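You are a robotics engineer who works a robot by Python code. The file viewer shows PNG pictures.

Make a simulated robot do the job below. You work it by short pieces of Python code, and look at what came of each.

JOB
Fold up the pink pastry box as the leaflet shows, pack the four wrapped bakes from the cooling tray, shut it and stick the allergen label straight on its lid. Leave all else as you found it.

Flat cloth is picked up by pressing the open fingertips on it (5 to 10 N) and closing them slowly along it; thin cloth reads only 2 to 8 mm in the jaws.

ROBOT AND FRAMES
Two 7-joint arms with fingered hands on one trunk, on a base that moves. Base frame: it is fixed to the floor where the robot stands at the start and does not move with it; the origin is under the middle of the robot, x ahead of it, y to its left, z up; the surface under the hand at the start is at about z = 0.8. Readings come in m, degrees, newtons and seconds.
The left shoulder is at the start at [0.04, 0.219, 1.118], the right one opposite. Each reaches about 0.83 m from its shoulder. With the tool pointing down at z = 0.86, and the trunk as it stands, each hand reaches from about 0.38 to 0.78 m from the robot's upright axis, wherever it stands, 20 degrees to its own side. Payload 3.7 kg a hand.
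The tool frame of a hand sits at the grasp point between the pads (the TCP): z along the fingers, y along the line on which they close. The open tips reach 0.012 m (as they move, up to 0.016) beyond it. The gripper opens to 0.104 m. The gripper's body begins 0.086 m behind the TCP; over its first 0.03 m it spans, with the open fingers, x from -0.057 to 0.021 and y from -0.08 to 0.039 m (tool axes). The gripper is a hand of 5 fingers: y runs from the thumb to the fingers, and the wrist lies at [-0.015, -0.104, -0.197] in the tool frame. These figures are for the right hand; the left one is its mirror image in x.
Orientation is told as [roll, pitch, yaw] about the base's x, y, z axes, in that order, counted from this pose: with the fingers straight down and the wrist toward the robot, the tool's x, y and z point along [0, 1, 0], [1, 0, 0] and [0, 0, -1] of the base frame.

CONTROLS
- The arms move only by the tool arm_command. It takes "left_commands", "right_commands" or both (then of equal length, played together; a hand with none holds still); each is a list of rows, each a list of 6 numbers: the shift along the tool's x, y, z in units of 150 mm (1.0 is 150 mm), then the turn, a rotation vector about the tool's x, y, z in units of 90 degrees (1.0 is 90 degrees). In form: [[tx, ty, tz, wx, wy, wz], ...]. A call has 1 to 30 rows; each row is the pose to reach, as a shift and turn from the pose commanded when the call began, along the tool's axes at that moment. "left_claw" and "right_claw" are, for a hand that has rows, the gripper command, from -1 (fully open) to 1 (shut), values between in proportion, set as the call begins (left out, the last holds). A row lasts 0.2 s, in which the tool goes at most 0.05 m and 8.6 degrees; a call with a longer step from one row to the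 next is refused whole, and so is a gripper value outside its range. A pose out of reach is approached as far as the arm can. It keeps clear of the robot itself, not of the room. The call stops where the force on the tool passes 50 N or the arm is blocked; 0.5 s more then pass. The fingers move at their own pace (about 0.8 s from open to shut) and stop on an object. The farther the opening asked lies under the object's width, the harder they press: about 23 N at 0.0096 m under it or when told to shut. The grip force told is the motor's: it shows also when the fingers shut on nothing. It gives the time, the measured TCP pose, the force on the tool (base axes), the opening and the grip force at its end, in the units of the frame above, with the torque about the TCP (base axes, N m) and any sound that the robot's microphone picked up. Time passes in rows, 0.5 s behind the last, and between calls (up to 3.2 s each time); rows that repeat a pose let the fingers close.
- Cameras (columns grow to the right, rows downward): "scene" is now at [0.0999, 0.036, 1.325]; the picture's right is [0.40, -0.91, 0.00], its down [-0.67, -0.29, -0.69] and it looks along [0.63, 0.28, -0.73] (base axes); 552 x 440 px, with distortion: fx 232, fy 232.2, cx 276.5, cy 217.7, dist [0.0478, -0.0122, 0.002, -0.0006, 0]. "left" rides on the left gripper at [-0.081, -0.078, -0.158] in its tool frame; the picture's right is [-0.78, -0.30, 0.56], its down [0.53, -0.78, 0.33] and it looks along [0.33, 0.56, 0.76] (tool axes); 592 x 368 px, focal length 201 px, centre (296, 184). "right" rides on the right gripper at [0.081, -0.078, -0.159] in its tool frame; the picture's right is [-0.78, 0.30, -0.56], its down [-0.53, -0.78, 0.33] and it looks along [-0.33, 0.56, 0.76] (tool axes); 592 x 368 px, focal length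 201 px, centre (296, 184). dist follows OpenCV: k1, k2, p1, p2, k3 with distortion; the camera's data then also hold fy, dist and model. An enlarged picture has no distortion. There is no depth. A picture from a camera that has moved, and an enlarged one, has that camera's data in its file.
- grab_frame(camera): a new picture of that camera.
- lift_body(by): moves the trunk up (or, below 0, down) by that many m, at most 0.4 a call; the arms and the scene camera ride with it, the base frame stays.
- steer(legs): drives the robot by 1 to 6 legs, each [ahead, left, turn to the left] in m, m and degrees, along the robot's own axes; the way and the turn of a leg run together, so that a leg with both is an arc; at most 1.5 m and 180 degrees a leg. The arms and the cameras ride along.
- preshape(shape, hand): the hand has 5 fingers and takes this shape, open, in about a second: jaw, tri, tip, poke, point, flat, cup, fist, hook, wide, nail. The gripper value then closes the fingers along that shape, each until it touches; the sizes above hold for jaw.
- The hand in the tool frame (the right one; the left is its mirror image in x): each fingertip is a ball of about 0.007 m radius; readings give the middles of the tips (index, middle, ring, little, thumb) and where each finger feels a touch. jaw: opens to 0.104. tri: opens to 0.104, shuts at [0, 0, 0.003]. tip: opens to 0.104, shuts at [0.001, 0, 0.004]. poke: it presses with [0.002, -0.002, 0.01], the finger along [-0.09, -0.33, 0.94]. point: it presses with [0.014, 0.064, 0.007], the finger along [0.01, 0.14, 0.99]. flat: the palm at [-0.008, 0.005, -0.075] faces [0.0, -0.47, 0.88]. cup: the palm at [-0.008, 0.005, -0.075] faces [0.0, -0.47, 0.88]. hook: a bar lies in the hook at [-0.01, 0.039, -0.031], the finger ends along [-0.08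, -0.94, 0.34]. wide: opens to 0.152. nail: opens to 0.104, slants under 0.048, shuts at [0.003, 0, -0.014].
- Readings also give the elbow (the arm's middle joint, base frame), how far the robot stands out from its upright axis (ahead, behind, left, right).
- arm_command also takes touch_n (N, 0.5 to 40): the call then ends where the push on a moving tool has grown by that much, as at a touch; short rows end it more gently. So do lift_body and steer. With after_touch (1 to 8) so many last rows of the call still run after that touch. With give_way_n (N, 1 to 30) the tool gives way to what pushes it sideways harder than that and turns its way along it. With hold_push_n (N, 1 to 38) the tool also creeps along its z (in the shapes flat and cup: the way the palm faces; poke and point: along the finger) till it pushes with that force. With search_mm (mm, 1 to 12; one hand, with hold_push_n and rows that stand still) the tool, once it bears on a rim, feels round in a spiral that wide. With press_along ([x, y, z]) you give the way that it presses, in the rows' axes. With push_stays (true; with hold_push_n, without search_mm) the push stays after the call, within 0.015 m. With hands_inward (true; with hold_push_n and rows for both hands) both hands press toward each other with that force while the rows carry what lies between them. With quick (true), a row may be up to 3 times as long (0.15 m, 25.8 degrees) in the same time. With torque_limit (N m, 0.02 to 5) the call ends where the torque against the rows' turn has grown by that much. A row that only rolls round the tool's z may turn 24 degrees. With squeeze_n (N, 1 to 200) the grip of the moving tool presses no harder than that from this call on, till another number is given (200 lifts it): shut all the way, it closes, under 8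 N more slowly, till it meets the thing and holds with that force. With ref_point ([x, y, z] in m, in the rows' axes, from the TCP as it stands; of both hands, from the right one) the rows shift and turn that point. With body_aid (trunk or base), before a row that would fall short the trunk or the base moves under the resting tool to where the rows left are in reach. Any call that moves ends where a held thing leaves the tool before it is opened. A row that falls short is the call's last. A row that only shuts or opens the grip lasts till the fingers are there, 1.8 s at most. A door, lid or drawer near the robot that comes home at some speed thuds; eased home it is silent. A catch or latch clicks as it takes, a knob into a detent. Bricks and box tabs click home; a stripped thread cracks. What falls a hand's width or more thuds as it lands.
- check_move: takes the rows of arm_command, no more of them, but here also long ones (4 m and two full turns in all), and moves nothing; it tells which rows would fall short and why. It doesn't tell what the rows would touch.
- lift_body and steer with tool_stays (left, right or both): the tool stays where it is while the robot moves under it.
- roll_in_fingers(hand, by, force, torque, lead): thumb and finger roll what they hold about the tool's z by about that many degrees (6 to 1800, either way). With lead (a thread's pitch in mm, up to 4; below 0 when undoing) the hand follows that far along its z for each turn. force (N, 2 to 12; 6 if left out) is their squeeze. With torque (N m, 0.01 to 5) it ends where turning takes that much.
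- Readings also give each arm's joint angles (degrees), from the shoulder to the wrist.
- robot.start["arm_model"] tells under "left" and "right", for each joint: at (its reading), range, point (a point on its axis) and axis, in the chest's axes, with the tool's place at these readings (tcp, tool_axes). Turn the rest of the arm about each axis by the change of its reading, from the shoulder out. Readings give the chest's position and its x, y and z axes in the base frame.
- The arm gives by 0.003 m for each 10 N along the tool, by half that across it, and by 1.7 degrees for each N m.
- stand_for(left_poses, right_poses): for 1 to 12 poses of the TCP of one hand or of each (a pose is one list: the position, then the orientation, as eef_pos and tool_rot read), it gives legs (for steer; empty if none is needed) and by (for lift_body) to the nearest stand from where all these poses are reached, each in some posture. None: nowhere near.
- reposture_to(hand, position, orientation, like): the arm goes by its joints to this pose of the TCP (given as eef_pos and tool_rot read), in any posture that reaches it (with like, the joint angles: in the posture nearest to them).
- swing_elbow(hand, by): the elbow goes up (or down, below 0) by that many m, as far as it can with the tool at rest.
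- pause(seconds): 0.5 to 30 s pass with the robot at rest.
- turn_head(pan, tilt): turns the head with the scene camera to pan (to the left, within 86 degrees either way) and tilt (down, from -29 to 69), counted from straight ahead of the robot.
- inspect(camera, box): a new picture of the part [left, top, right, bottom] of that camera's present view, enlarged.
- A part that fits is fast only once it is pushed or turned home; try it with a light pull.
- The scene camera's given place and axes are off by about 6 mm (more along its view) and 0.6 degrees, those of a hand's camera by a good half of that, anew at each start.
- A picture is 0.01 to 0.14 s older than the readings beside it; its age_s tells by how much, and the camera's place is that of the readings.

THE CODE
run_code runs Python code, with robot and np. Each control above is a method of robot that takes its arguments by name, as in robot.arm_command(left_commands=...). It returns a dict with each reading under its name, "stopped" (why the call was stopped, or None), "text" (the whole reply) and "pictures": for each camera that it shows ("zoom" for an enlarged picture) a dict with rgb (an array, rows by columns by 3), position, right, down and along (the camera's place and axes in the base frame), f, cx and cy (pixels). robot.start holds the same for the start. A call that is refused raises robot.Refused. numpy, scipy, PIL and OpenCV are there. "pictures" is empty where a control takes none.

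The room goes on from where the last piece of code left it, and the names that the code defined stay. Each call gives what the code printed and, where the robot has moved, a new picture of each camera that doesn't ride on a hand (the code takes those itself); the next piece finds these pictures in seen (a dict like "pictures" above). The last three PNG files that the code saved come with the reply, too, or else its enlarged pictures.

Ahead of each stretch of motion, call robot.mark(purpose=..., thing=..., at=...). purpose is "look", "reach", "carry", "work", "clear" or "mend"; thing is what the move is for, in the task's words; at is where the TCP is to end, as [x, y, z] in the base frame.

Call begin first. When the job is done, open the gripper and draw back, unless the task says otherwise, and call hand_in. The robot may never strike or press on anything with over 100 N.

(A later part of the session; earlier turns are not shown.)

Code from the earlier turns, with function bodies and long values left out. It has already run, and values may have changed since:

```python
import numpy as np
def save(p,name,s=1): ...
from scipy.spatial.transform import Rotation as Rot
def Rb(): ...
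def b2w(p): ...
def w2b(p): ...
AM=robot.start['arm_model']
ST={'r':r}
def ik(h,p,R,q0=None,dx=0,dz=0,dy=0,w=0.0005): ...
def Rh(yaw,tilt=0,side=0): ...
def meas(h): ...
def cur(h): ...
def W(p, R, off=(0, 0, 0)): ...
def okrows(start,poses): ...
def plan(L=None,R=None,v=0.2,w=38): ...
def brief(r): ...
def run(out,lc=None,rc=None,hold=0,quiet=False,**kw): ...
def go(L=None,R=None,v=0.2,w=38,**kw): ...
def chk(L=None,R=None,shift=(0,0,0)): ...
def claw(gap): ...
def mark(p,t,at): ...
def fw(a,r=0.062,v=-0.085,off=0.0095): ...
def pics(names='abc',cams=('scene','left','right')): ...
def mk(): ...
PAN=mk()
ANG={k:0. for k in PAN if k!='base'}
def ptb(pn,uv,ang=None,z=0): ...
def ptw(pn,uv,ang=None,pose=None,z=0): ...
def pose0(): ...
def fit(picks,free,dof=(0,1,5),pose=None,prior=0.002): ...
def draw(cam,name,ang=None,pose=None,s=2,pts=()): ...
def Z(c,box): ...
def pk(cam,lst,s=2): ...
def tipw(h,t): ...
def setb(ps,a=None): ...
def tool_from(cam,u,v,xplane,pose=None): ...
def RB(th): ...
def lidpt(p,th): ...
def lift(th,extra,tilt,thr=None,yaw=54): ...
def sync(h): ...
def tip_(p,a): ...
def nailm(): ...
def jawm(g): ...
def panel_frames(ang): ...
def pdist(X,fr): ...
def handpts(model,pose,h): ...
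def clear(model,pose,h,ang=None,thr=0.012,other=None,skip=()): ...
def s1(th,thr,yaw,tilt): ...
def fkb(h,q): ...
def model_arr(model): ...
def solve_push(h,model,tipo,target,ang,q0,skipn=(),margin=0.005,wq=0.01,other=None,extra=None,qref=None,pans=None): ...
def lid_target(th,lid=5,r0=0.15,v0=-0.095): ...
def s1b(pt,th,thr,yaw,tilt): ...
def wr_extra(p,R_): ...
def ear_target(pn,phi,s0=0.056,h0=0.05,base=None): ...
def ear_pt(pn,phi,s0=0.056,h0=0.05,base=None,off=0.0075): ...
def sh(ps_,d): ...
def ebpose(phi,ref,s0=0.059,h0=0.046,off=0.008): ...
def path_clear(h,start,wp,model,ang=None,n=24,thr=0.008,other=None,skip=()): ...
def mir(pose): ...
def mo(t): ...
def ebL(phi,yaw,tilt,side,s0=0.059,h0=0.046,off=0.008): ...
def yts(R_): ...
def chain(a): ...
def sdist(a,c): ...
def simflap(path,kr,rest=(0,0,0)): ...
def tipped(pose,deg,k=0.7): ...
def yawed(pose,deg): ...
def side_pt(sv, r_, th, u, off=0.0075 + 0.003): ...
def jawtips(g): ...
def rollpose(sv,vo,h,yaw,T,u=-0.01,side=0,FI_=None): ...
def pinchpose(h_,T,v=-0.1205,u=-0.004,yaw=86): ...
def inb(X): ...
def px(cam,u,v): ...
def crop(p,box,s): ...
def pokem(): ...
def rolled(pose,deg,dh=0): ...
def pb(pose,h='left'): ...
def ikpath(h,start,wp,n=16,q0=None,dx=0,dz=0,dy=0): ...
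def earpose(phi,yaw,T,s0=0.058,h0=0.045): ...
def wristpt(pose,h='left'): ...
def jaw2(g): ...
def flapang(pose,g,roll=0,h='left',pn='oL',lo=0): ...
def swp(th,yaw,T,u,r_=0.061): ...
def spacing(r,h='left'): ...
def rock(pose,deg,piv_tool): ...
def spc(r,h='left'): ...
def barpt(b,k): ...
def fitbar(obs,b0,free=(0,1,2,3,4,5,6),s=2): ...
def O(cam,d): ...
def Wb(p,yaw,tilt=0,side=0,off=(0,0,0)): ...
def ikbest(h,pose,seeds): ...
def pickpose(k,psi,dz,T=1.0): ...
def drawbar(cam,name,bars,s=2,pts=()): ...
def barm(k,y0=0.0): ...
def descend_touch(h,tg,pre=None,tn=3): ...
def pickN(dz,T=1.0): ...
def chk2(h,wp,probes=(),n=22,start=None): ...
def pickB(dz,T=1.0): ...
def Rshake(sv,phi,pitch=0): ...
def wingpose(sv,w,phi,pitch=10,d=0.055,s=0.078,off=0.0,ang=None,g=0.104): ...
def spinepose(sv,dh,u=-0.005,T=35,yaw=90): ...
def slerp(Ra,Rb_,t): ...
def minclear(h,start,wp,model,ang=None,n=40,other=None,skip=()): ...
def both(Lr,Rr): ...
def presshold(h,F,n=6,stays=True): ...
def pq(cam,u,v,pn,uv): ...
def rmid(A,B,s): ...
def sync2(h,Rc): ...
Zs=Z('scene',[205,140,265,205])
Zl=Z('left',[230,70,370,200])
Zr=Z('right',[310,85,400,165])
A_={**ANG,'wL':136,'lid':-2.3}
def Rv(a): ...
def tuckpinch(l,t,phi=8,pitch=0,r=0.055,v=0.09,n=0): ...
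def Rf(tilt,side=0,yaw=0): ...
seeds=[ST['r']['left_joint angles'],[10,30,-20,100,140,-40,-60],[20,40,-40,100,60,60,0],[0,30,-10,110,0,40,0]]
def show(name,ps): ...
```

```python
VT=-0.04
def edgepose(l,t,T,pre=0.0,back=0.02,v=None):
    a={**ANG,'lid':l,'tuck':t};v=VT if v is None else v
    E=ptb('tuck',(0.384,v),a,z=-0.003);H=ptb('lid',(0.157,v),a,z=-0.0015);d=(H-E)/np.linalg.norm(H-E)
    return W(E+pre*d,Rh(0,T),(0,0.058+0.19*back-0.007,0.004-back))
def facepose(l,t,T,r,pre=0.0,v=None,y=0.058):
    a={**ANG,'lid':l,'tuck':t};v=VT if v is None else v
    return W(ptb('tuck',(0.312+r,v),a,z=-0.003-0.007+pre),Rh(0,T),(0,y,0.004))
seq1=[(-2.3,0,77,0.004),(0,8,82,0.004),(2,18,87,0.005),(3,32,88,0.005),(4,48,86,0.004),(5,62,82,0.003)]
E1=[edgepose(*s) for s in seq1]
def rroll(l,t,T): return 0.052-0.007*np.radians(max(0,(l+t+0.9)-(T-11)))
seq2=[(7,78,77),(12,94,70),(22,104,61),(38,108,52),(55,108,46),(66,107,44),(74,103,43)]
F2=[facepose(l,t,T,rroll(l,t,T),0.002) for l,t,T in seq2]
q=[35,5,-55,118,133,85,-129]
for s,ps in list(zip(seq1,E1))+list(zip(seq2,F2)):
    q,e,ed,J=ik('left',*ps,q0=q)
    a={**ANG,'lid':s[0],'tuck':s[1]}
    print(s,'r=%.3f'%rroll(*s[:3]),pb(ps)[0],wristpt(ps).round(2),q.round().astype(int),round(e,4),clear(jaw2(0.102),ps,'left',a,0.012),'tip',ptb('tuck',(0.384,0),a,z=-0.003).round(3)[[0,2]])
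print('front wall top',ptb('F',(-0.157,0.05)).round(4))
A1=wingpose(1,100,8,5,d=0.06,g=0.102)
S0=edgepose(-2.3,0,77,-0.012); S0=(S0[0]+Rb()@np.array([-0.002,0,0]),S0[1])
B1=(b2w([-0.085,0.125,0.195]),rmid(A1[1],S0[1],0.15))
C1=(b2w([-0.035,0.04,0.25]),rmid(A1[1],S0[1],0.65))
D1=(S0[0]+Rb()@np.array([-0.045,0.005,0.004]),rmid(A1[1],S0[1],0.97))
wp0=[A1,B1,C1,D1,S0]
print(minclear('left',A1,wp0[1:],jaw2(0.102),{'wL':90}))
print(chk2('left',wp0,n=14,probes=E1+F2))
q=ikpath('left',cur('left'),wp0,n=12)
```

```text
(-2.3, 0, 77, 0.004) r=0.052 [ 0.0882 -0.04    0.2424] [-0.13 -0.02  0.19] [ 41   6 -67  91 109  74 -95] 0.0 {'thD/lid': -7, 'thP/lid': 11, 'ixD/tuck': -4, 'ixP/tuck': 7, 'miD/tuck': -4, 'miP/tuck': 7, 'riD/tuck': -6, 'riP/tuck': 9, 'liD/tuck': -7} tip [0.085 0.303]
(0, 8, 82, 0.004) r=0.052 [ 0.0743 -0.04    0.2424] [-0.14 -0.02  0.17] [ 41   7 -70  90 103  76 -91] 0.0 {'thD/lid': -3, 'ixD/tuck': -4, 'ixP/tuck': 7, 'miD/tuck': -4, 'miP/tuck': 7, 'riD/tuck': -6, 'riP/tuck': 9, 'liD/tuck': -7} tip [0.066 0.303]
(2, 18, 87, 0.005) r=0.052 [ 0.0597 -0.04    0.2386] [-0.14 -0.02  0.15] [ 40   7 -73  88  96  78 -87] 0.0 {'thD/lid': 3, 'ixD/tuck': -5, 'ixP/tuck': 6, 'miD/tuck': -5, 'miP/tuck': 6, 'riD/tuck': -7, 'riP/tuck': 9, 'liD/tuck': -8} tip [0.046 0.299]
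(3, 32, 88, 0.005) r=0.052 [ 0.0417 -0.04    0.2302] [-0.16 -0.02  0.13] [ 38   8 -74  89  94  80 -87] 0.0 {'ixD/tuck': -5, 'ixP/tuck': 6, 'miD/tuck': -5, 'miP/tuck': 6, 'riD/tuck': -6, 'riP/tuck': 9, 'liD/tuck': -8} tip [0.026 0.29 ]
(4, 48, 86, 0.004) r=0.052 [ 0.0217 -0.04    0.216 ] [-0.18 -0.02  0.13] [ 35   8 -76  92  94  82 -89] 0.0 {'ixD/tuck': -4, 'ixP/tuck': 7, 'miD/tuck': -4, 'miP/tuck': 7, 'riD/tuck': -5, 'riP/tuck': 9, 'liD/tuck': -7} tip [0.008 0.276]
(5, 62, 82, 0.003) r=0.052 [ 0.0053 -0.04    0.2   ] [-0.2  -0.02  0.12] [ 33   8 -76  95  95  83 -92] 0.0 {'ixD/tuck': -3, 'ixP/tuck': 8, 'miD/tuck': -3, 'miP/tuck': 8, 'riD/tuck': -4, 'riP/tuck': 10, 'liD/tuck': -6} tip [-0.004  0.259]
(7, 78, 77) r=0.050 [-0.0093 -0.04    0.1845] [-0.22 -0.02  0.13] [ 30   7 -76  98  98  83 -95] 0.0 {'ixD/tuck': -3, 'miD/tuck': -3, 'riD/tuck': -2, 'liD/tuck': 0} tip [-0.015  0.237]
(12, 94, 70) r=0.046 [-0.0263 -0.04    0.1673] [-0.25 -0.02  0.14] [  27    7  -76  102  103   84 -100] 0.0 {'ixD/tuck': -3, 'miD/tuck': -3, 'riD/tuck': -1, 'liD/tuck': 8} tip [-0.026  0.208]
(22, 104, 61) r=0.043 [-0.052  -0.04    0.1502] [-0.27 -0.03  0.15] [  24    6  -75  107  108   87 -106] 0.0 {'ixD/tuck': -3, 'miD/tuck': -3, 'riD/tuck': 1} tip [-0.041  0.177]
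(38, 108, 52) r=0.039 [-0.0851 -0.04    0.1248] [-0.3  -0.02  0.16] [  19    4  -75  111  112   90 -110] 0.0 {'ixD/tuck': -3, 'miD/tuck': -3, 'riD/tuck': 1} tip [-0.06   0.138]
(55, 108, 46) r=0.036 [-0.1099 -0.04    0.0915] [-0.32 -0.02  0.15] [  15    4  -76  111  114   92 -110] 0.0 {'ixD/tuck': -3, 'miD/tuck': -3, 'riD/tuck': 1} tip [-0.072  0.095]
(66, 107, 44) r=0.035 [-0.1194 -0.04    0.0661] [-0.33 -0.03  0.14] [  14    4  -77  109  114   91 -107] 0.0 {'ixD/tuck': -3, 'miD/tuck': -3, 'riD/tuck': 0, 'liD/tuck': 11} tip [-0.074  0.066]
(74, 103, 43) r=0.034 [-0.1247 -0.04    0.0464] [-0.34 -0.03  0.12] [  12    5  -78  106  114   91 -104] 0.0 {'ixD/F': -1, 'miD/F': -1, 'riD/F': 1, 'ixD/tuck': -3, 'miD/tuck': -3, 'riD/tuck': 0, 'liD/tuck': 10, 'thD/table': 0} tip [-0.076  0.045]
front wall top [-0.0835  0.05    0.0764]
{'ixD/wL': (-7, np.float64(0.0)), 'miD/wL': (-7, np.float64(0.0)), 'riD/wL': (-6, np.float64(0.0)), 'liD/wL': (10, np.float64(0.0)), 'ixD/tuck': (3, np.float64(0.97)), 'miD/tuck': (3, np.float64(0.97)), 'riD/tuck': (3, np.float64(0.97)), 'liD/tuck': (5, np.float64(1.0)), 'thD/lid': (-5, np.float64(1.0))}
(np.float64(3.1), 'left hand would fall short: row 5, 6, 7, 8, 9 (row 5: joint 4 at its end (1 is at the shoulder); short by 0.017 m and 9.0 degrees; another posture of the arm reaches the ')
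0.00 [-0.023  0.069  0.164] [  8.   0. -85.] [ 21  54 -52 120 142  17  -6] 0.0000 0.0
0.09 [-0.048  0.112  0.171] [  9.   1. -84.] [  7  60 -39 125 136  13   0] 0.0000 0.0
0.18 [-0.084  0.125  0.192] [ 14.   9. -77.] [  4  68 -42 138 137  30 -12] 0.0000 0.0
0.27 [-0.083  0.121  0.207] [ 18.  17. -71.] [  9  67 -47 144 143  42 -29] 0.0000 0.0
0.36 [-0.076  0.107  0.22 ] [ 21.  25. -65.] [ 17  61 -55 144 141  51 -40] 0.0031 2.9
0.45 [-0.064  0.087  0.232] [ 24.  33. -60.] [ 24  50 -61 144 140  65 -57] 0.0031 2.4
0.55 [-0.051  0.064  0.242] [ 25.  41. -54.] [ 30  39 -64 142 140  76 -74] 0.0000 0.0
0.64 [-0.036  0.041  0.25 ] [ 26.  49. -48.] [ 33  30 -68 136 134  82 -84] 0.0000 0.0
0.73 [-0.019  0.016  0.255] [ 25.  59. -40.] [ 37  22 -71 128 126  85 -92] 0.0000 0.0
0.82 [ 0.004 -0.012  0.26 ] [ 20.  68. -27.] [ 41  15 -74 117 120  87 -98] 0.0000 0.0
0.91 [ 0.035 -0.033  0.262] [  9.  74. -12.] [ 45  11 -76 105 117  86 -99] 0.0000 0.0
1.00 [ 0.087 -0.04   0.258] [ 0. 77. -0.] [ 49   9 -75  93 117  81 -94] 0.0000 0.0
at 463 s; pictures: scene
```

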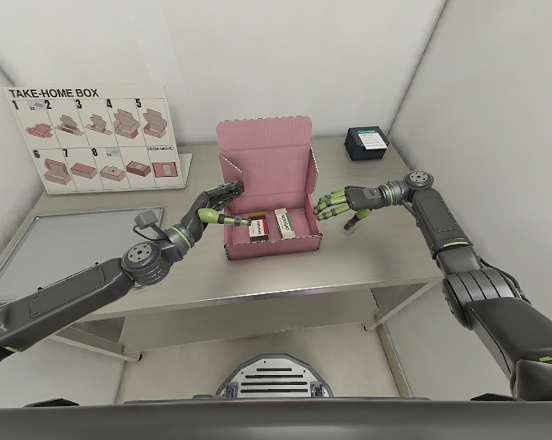

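```python
def Rr(T,roll): return Rh(0,T)@Rot.from_euler('z',roll,degrees=True).as_matrix()
print((Rr(85,8)@np.array([0.043,0,0])).round(4))
def edgepose(l,t,T,pre=0.0,back=0.02,v=None,roll=9):
    a={**ANG,'lid':l,'tuck':t};v=VT if v is None else v
    E=ptb('tuck',(0.384,v),a,z=-0.003);H=ptb('lid',(0.157,v),a,z=-0.0015);d=(H-E)/np.linalg.norm(H-E)
    return W(E+pre*d,Rr(T,roll),(-0.006,0.058+0.19*back-0.007,0.004-back))
def facepose(l,t,T,r,pre=0.0,v=None,y=0.058,roll=0):
    a={**ANG,'lid':l,'tuck':t};v=VT if v is None else v
    return W(ptb('tuck',(0.312+r,v),a,z=-0.003-0.007+pre),Rr(T,roll),(-0.006,y,0.004))
VT=-0.048
seq1=[(-2.3,0,80.5,0.004),(0,8,83,0.004),(2,18,86,0.005),(3,32,88,0.005),(4,48,86,0.004),(5,62,82,0.003)]
E1=[edgepose(*s) for s in seq1]
seq2=[(7,78,77,8),(12,94,70,6),(22,104,60,4),(38,108,50,2),(55,108,44,0),(65,107,41,0),(71,105,39,0)]
F2=[facepose(l,t,T,rroll(l,t,T),0.002,roll=ro) for l,t,T,ro in seq2]
q=[35,5,-55,118,133,85,-129]
for s,ps in list(zip(seq1,E1))+list(zip(seq2,F2)):
    q,e,ed,J=ik('left',*ps,q0=q)
    a={**ANG,'lid':s[0],'tuck':s[1]}
    print(s,pb(ps)[0],wristpt(ps).round(2),q.round().astype(int),round(e,4),clear(jaw2(0.102),ps,'left',a,0.006))
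S0=edgepose(-2.3,0,80.5,-0.012); S0=(S0[0]+Rb()@np.array([-0.002,0,0]),S0[1])
B1=(b2w([-0.062,0.112,0.19]),Rb()@Rv(18)@Rshake(1,10,5))
C1=(b2w([-0.02,0.03,0.245]),Rb()@Rh(-48,74,-25))
D1=(S0[0]+Rb()@np.array([-0.045,0.012,0.004]),Rb()@Rh(-14,80,0))
wp0=[A1,B1,C1,D1,S0]
print(minclear('left',A1,wp0[1:],jaw2(0.102),{'wL':90}))
print(chk2('left',wp0,n=14,probes=E1+F2))
q=ikpath('left',cur('left'),wp0,n=12)
```

```text
[0.0005 0.0426 0.006 ]
(-2.3, 0, 80.5, 0.004) [ 0.0919 -0.0335  0.2443] [-0.12 -0.    0.18] [ 43  11 -69  92 108  69 -99] 0.0 {'thD/lid': -8, 'thP/lid': 5, 'ixD/tuck': -5, 'miD/tuck': -3, 'riD/tuck': -1, 'liD/tuck': -1}
(0, 8, 83, 0.004) [ 0.0755 -0.0335  0.2441] [-0.13 -0.    0.17] [ 41  11 -71  94 104  71 -98] 0.0 {'thD/lid': -5, 'ixD/tuck': -5, 'miD/tuck': -2, 'riD/tuck': -1, 'liD/tuck': -1}
(2, 18, 86, 0.005) [ 0.0588 -0.0335  0.24  ] [-0.14 -0.    0.15] [ 40  12 -73  94  99  73 -96] 0.0 {'thD/lid': 5, 'ixD/tuck': -5, 'miD/tuck': -3, 'riD/tuck': -2, 'liD/tuck': -2}
(3, 32, 88, 0.005) [ 0.0417 -0.0335  0.2318] [-0.16 -0.    0.14] [ 39  12 -75  94  96  75 -95] 0.0 {'ixD/tuck': -5, 'miD/tuck': -3, 'riD/tuck': -1, 'liD/tuck': -1}
(4, 48, 86, 0.004) [ 0.0218 -0.0335  0.2177] [-0.18 -0.    0.13] [ 36  12 -76  97  95  77 -97] 0.0 {'ixD/tuck': -4, 'miD/tuck': -1, 'riD/tuck': 0, 'liD/tuck': 0}
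(5, 62, 82, 0.003) [ 0.0056 -0.0335  0.2016] [-0.2  -0.    0.13] [  33   12  -76   99   97   78 -100] 0.0 {'ixD/tuck': -3, 'miD/tuck': 0, 'riD/tuck': 2, 'liD/tuck': 1}
(7, 78, 77, 8) [-0.009  -0.034   0.1858] [-0.22 -0.    0.13] [  31   11  -76  102  100   79 -102] 0.0 {'ixD/tuck': -3, 'miD/tuck': -1, 'riD/tuck': 2}
(12, 94, 70, 6) [-0.026  -0.036   0.1682] [-0.25 -0.01  0.14] [  27   10  -76  105  104   81 -105] 0.0 {'ixD/tuck': -3, 'miD/tuck': -2, 'riD/tuck': 2}
(22, 104, 60, 4) [-0.0525 -0.038   0.1513] [-0.27 -0.02  0.16] [  24    7  -74  110  110   85 -111] 0.0 {'ixD/tuck': -3, 'miD/tuck': -3, 'riD/tuck': 2}
(38, 108, 50, 2) [-0.0863 -0.04    0.1266] [-0.3  -0.02  0.17] [  19    4  -74  113  115   89 -114] 0.0 {'ixD/tuck': -3, 'miD/tuck': -3, 'riD/tuck': 1}
(55, 108, 44, 0) [-0.1112 -0.042   0.0933] [-0.32 -0.03  0.16] [  15    3  -75  112  115   92 -112] 0.0 {'ixD/tuck': -3, 'miD/tuck': -3, 'riD/tuck': 0}
(65, 107, 41, 0) [-0.1208 -0.042   0.0714] [-0.33 -0.03  0.15] [  13    3  -75  110  116   92 -110] 0.0 {'ixD/tuck': -3, 'miD/tuck': -3, 'riD/tuck': 0}
(71, 105, 39, 0) [-0.1254 -0.042   0.058 ] [-0.33 -0.03  0.15] [  12    3  -75  110  118   92 -109] 0.0 {'ixD/tuck': -3, 'miD/tuck': -3, 'riD/tuck': 0}
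{'ixD/wL': (-9, np.float64(0.03)), 'miD/wL': (-8, np.float64(0.03)), 'riD/wL': (-6, np.float64(0.0)), 'liD/wL': (8, np.float64(0.23)), 'ixD/tuck': (6, np.float64(0.97)), 'miD/tuck': (8, np.float64(0.95)), 'riD/tuck': (9, np.float64(0.97)), 'thD/lid': (-7, np.float64(1.0)), 'thP/lid': (7, np.float64(1.0))}
(np.float64(4.4), 'every row is in reach')
0.00 [-0.023  0.069  0.164] [  8.   0. -85.] [ 21  54 -52 120 142  17  -6] 0.0000 0.0
0.09 [-0.051  0.11   0.175] [  9.   5. -86.] [ -1  54 -30 125 132   8  -4] 0.0000 0.0
0.18 [-0.062  0.111  0.195] [ 10.  22. -88.] [-12  34 -11 123 127 -11 -24] 0.0000 0.0
0.27 [-0.056  0.099  0.21 ] [  5.  40. -84.] [ -8  25  -6 118 127 -26 -41] 0.0000 0.0
0.36 [-0.046  0.077  0.224] [ -5.  58. -73.] [  0  21  -6 112 126 -37 -56] 0.0000 0.0
0.45 [-0.034  0.052  0.235] [-28.  71. -49.] [  8  19  -8 109 122 -43 -66] 0.0000 0.0
0.55 [-0.021  0.031  0.244] [-48.  74. -26.] [ 12  18 -11 108 117 -41 -70] 0.0000 0.0
0.64 [-0.009  0.016  0.251] [-43.  75. -21.] [ 11  16 -14 112 108 -30 -68] 0.0000 0.0
0.73 [0.005 0.003 0.258] [-32.  76. -17.] [  6   4 -14 117  80 -20 -59] 0.0000 0.0
0.82 [ 0.023 -0.009  0.263] [-19.  78. -12.] [  0 -14 -14 116  61 -13 -67] 0.0000 0.0
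0.91 [ 0.046 -0.022  0.264] [-14.  80.   0.] [  2 -22 -20 108  51   5 -76] 0.0000 0.0
1.00 [ 0.09  -0.034  0.26 ] [-44.  77.  43.] [ 11 -23 -21  95  55  19 -92] 0.0000 0.0
at 463 s; pictures: scene
```

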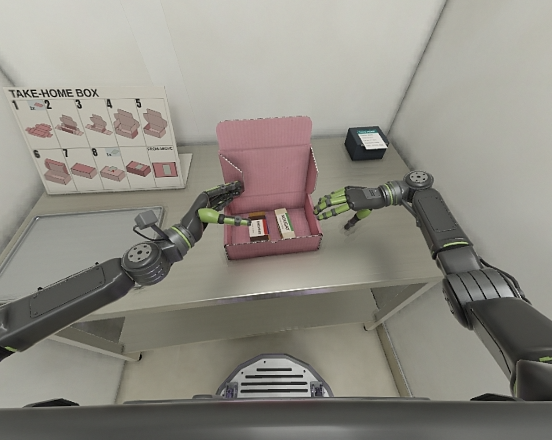

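```python
seq1=[(-2.3,0,73.5,0.004),(0,8,80,0.004),(2,18,86,0.005),(3,32,88,0.005),(4,48,86,0.004),(5,62,82,0.003)]
E1=[edgepose(*s) for s in seq1]
print([clear(jaw2(0.102),ps,'left',{'lid':s[0],'tuck':s[1]},0.008).get('thD/lid') for s,ps in zip(seq1,E1)])
S0=edgepose(-2.3,0,73.5,-0.010); S0=(S0[0]+Rb()@np.array([-0.003,0,0]),S0[1])
A1=wingpose(1,103,8,5,d=0.062,g=0.102)
g=lambda s:rmid(A1[1],S0[1],s)
B1=(b2w([-0.064,0.088,0.18]),g(0.10))
B2=(b2w([-0.05,0.025,0.215]),g(0.35))
C1=(b2w([-0.01,-0.02,0.25]),g(0.7))
D1=(S0[0]+Rb()@np.array([-0.04,0.0,0.004]),g(0.97))
wp0=[A1,B1,B2,C1,D1,S0]
print(minclear('left',A1,wp0[1:],jaw2(0.102),{'wL':103},other=handpts(jaw2(0.104),meas('right'),'right')))
print(minclear('left',B1,wp0[2:],jaw2(0.102),{'wL':91},other=handpts(jaw2(0.104),meas('right'),'right')))
print(chk2('left',wp0,n=16,probes=E1+F2))
q=ikpath('left',cur('left'),wp0,n=12)
```

```text
[-1, 1, 5, None, None, None]
{'ixD/wL': (-2, np.float64(0.0)), 'miD/wL': (-1, np.float64(0.0)), 'riD/wL': (4, np.float64(0.0)), 'liD/wL': (7, np.float64(0.23)), 'ixD/tuck': (0, np.float64(0.97)), 'miD/tuck': (3, np.float64(0.97)), 'riD/tuck': (6, np.float64(0.97)), 'thD/lid': (2, np.float64(1.0)), 'liD/tuck': (11, np.float64(1.0))}
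{'ixD/wL': (11, np.float64(0.0)), 'miD/wL': (9, np.float64(0.0)), 'riD/wL': (7, np.float64(0.03)), 'liD/wL': (7, np.float64(0.08)), 'miP/wL': (11, np.float64(0.08)), 'riP/wL': (8, np.float64(0.13)), 'liP/wL': (10, np.float64(0.18)), 'ixD/tuck': (0, np.float64(0.97)), 'miD/tuck': (3, np.float64(0.97)), 'riD/tuck': (6, np.float64(0.97)), 'thD/lid': (2, np.float64(1.0)), 'liD/tuck': (11, np.float64(1.0))}
(np.float64(3.2), 'every row is in reach')
0.00 [-0.023  0.069  0.164] [  8.   0. -85.] [ 21  54 -52 120 142  17  -6] 0.0000 0.0
0.09 [-0.051  0.099  0.171] [  9.   1. -84.] [ 12  60 -46 126 137  17  -2] 0.0000 0.0
0.18 [-0.064  0.081  0.185] [ 13.  10. -76.] [ 20  60 -56 134 146  34 -23] 0.0000 0.0
0.27 [-0.059  0.053  0.2  ] [ 16.  18. -69.] [ 28  52 -62 137 152  49 -41] 0.0000 0.0
0.36 [-0.051  0.027  0.213] [ 17.  26. -62.] [ 33  43 -66 137 152  62 -56] 0.0000 0.0
0.45 [-0.043  0.011  0.225] [ 18.  34. -56.] [ 38  35 -69 136 150  72 -67] 0.0000 0.0
0.55 [-0.032 -0.004  0.236] [ 18.  42. -48.] [ 42  29 -72 133 146  80 -77] 0.0000 0.0
0.64 [-0.019 -0.015  0.246] [ 16.  50. -39.] [ 45  24 -75 128 142  84 -85] 0.0000 0.0
0.73 [-0.004 -0.023  0.252] [ 11.  58. -28.] [ 48  20 -77 123 137  87 -92] 0.0000 0.0
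0.82 [ 0.011 -0.029  0.258] [ -0.  66. -10.] [ 52  17 -81 117 132  90 -99] 0.0000 0.0
0.91 [ 0.033 -0.033  0.262] [-17.  70.  13.] [  54   15  -83  110  129   89 -103] 0.0000 0.0
1.00 [ 0.083 -0.034  0.258] [-29.  71.  28.] [  57   14  -83  100  129   84 -100] 0.0000 0.0
at 463 s; pictures: scene
```

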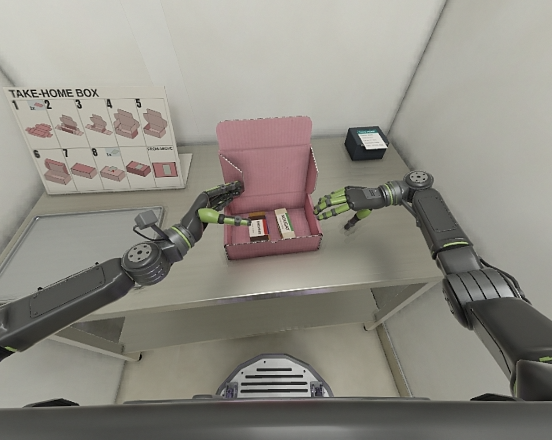

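```python
S0=edgepose(-2.3,0,73.5,-0.016); S0=(S0[0]+Rb()@np.array([-0.003,0,0]),S0[1])
B1=(b2w([-0.068,0.088,0.18]),g(0.10))
B2=(b2w([-0.056,0.02,0.218]),g(0.35))
C1=(b2w([-0.012,-0.022,0.258]),g(0.7))
D1=(S0[0]+Rb()@np.array([-0.035,0.0,0.008]),g(0.97))
wp0=[A1,B1,B2,C1,D1,S0]
mc=minclear('left',B1,wp0[2:],jaw2(0.102),{'wL':91},other=handpts(jaw2(0.104),meas('right'),'right'));print(mc)
c=chk2('left',wp0,n=16,probes=E1+F2);print(c)
if 'every row' in c[1] and min(v[0] for v in mc.values())>=1:
    mark('reach','pink pastry box: tuck flap',S0[0])
    go(L=wp0,v=0.15)
    p,R_=meas('left');print(w2b(p+np.array(ST['r']['left_fingertips'])@R_.T).round(4),pb(S0))
P=pics(); draw(P['s'],'s.png'); draw(P['r'],'r.png'); draw(P['l'],'l.png')
```

```text
{'riD/wL': (12, np.float64(0.0)), 'liD/wL': (12, np.float64(0.08)), 'ixD/tuck': (8, np.float64(0.97)), 'miD/tuck': (11, np.float64(0.97)), 'thD/lid': (2, np.float64(1.0))}
(np.float64(3.1), 'every row is in reach')
t=468.4 stopped=None
 l p=[ 0.0829 -0.0352  0.2633] rpy=[ 27.9 -71.4 -29.2] F=[ 0.4 -0.1 -0.1] gap=0.0984 gf=0.1 q=[  59   14  -84  100  130   85 -101]
 r p=[-0.0225 -0.176   0.0447] rpy=[ -2.1 -36.1  91.2] F=[-0.8  3.7 30.3] gap=0.0993 gf=0.0 q=[ 39  26 -19  54 104 -97 -95]
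 # right_still pressing with: 28
 # right_touch: [[0.006, 0.0632, 0.0056], [-0.0116, 0.0651, 0.0079], [-0.0307, 0.063, 0.0068], -, -]
 # left joints allow a turn about the tool's z of: [50.0, -80.0]
 # heard: click, click
[[ 0.1025 -0.0503  0.3162]
 [ 0.1041 -0.0336  0.3186]
 [ 0.1001 -0.0165  0.3228]
 [ 0.0834 -0.0012  0.327 ]
 [ 0.0681 -0.0258  0.2071]] (array([ 0.0828, -0.0335,  0.2638]), array([-29.1,  71.3,  27.8]))
at 468 s; pictures: scene, s.png, r.png, l.png
```

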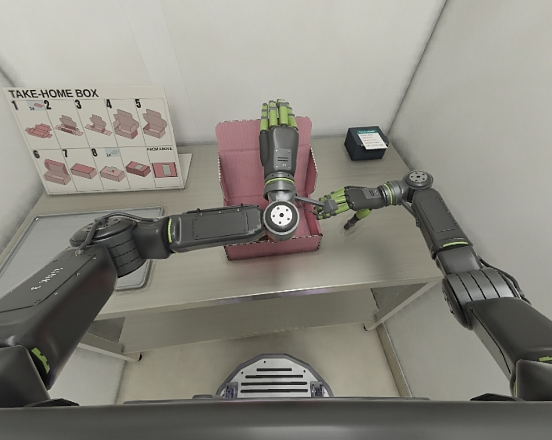

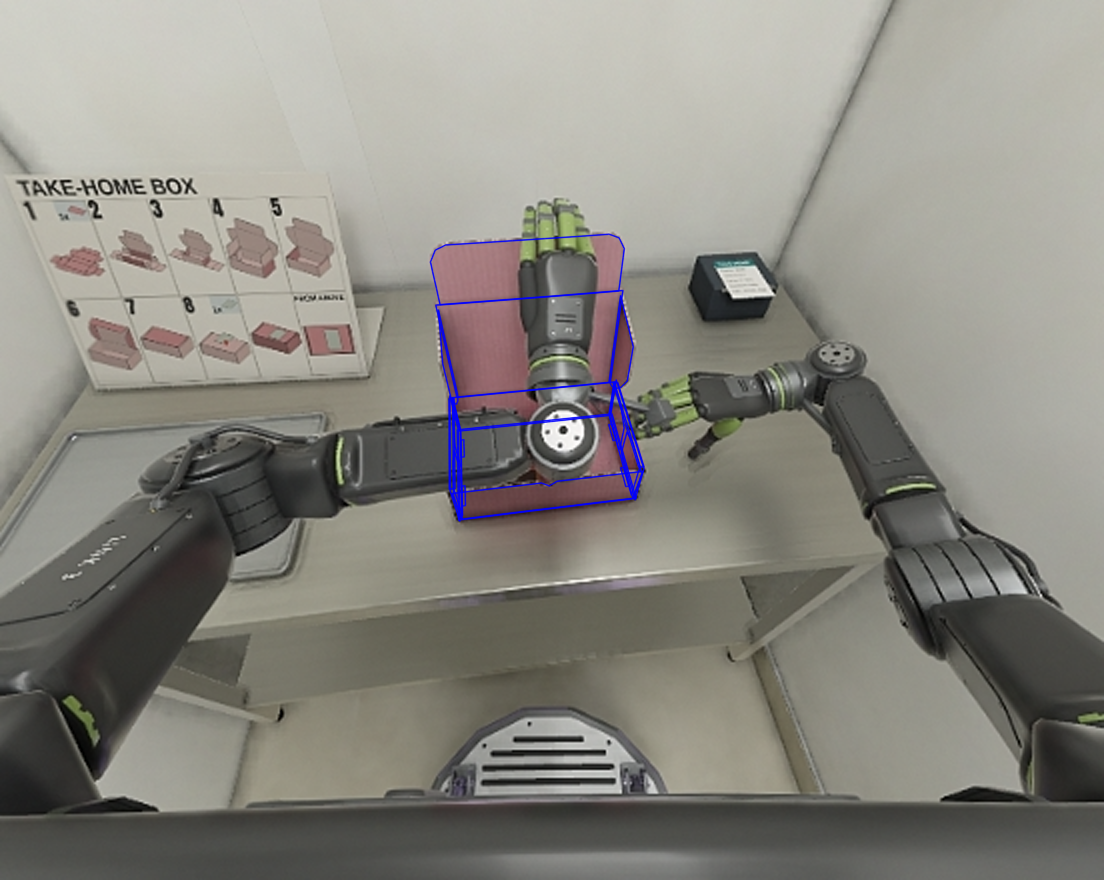

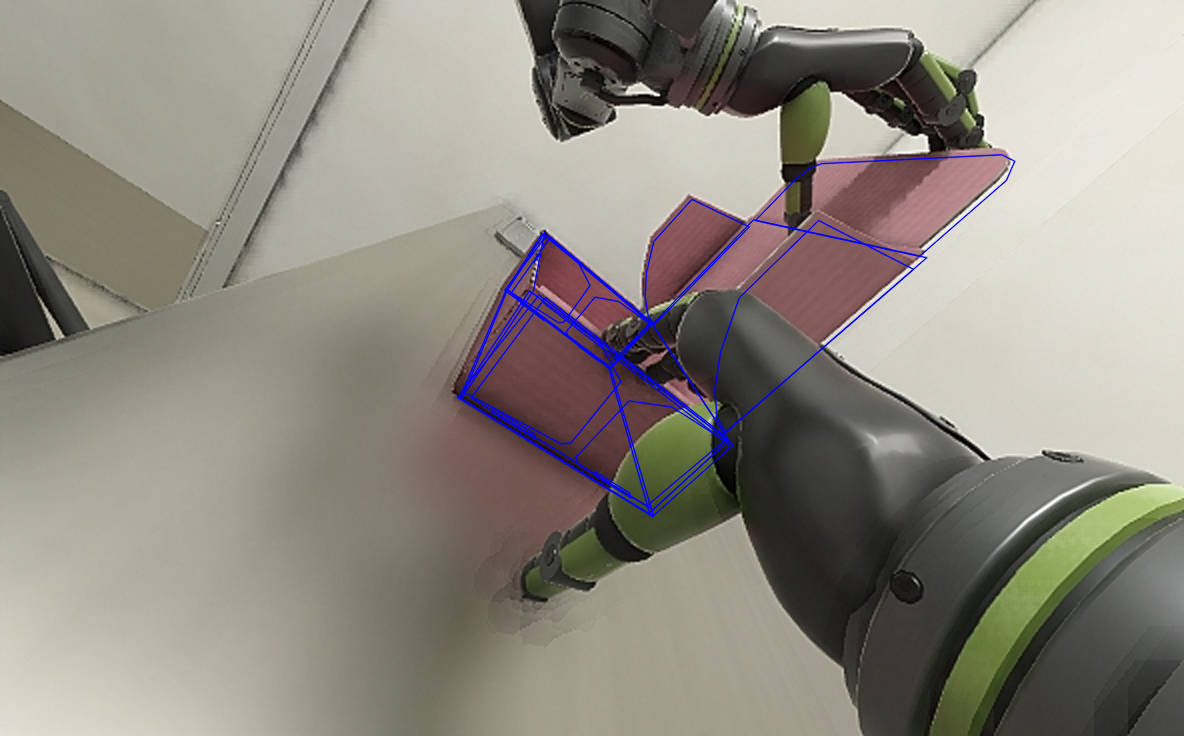

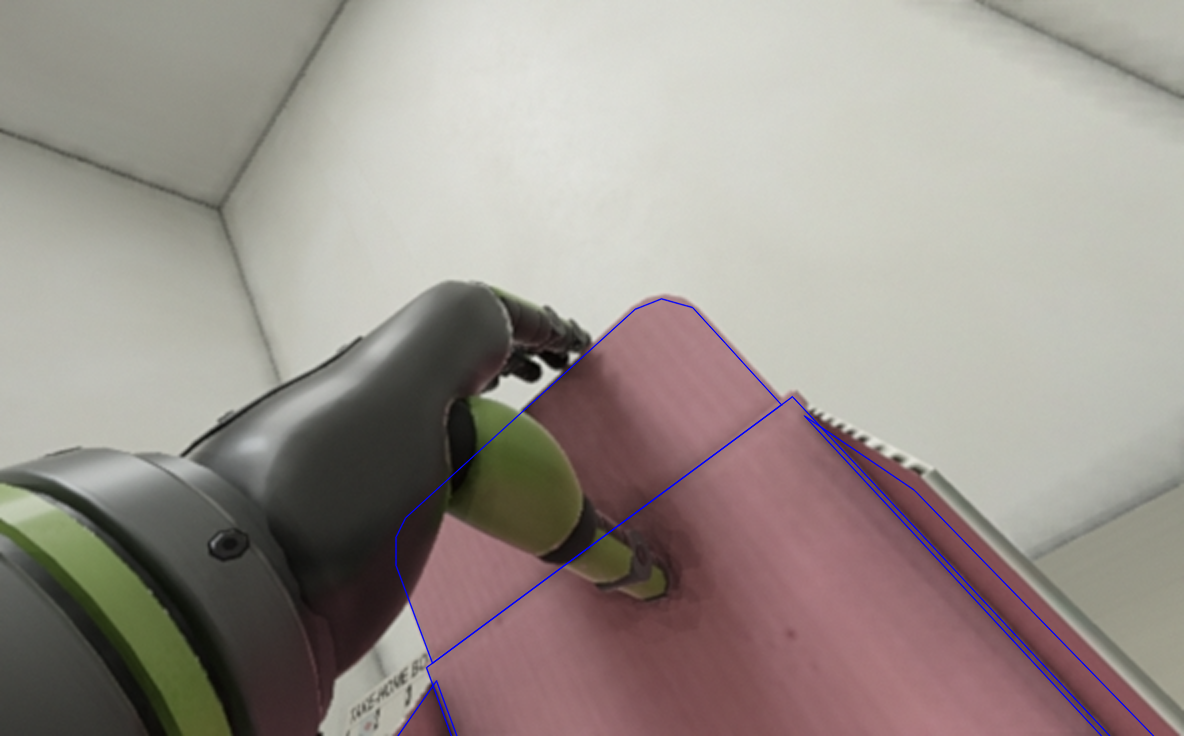

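```python
for s,ps in list(zip(seq1,E1))+list(zip(seq2,F2)):
    a={**ANG,'lid':s[0],'tuck':s[1]}
    d=clear(jaw2(0.102),ps,'left',a,0.035,other=handpts(jaw2(0.104),meas('right'),'right'))
    print(s[:2],{k:v for k,v in d.items() if not k.endswith(('/tuck','/lid'))})
Zs=Z('scene',[285,135,345,260]); Zl=Z('left',[370,180,592,368]); Zr=Z('right',[215,85,400,270])
draw(Zs,'a.png'); draw(Zl,'b.png'); save(Zr,'c.png',2)
```

```text
(-2.3, 0) {}
(0, 8) {}
(2, 18) {}
(3, 32) {}
(4, 48) {}
(5, 62) {}
(7, 78) {}
(12, 94) {}
(22, 104) {'thD/F': 15, 'thP/F': 30}
(38, 108) {'thD/F': 27}
(55, 108) {}
(65, 107) {'ixD/F': 22, 'miD/F': 22, 'riD/F': 25, 'thD/table': 26}
(71, 105) {'ixD/F': 7, 'miD/F': 7, 'riD/F': 9, 'liD/F': 21, 'thD/table': 14, 'thP/table': 33}
at 468 s; pictures: a.png, b.png, c.png
```

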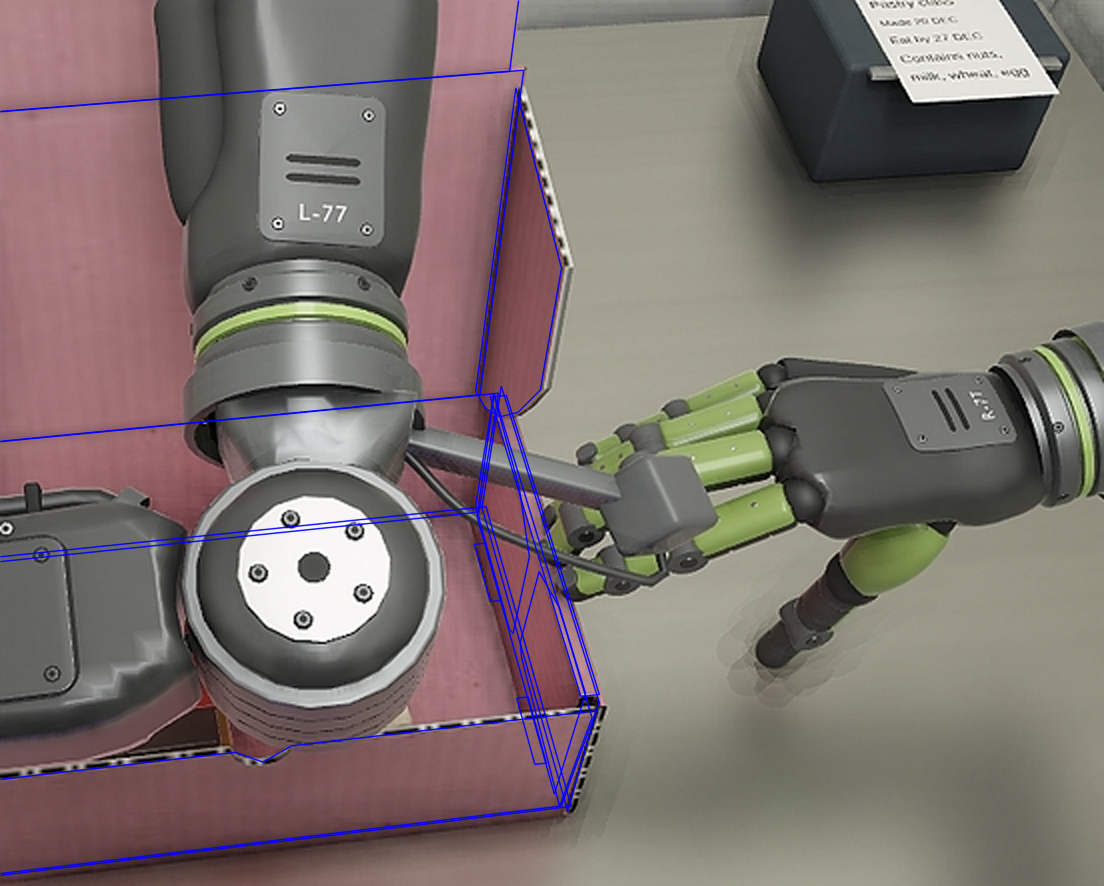

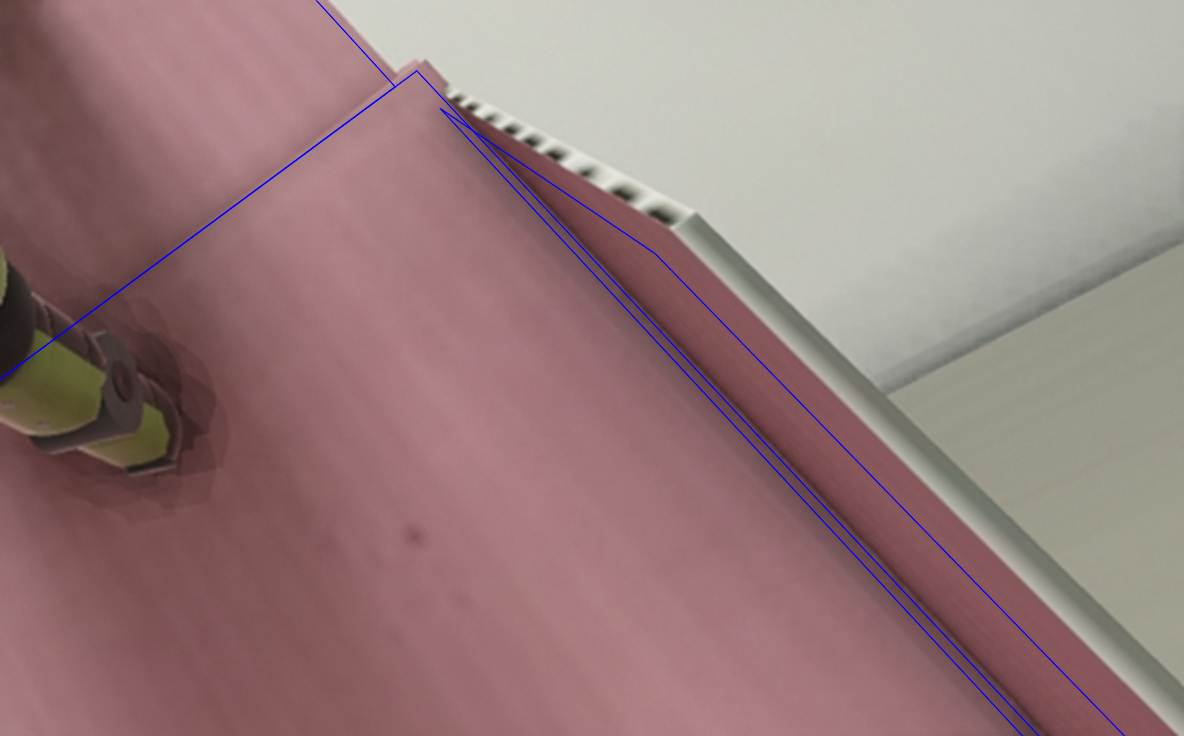

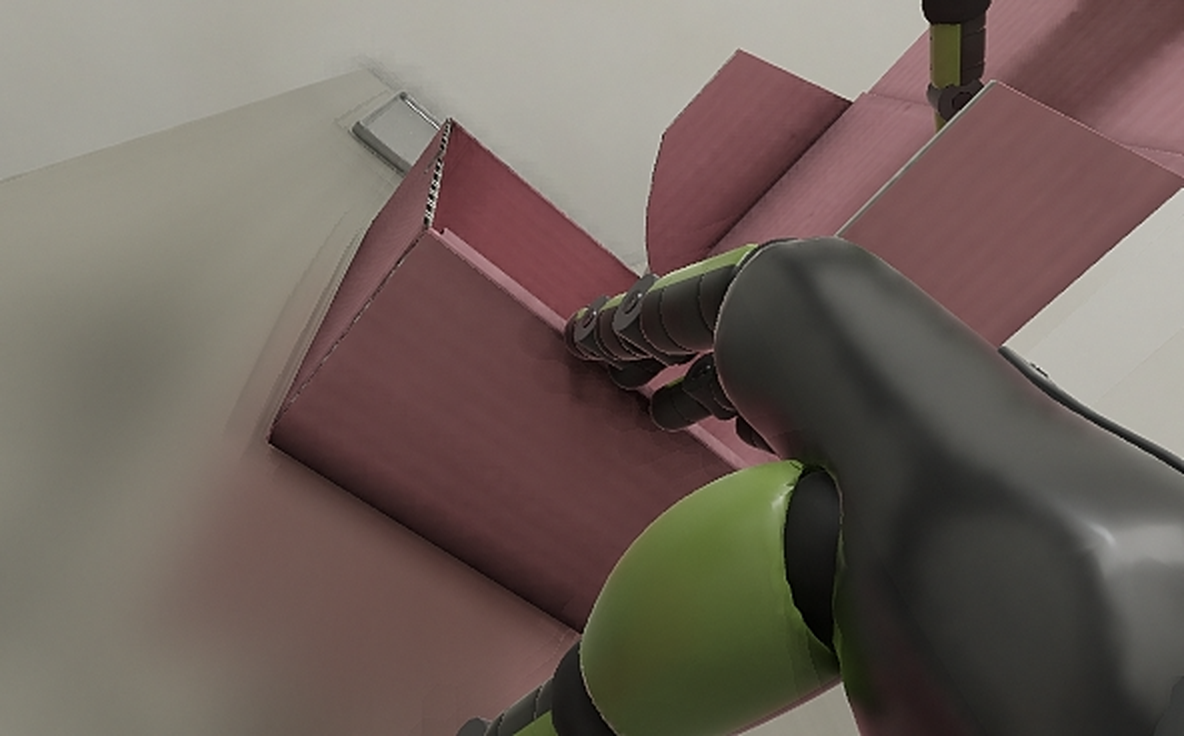

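```python
tg=edgepose(-2.3,0,73.5,0.007)
mark('reach','pink pastry box: tuck flap',E1[0][0])
descend_touch('left',tg,tn=2.5)
print('nominal contact',pb(edgepose(-2.3,0,73.5,0))[0],'cmd',pb(cur('left'))[0])
P=pics(); draw(P['s'],'s.png'); draw(P['r'],'r.png'); draw(P['l'],'l.png')
```

```text
t=469.6 stopped=stopped in row 3 (left hand): the force on the tool changed by as much as was asked; the commanded pose now lies on the row's line, as far along as the tool got
 l p=[ 0.0838 -0.0336  0.2566] rpy=[ 27.9 -71.4 -29. ] F=[ 0.1 -0.   2.2] gap=0.0995 gf=0.1 q=[  58   14  -84  100  129   84 -100]
 r p=[-0.0247 -0.1759  0.0469] rpy=[ -1.8 -36.2  91.3] F=[ 0.1  3.6 29.9] gap=0.0981 gf=0.0 q=[ 39  26 -19  54 104 -98 -94]
 # left_touch: [[-0.0081, 0.0449, -0.0163], -, -, -, -]
 # right_still pressing with: 28
 # right_touch: [[0.0075, 0.0634, 0.0064], [-0.0111, 0.0643, 0.0077], [-0.0311, 0.0609, 0.007], -, -]
 # left joints allow a turn about the tool's z of: [50.0, -80.0]
 # stopped in row 3 (left hand): the force on the tool changed by as much as was asked; the commanded pose now lies on the row's line, as far along as the tool got
meas [0.5846 0.3286 1.0601] cmd [0.584  0.3279 1.0596]
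nominal contact [ 0.0853 -0.0335  0.2478] cmd [ 0.083  -0.0342  0.2561]
at 470 s; pictures: scene, s.png, r.png, l.png
```

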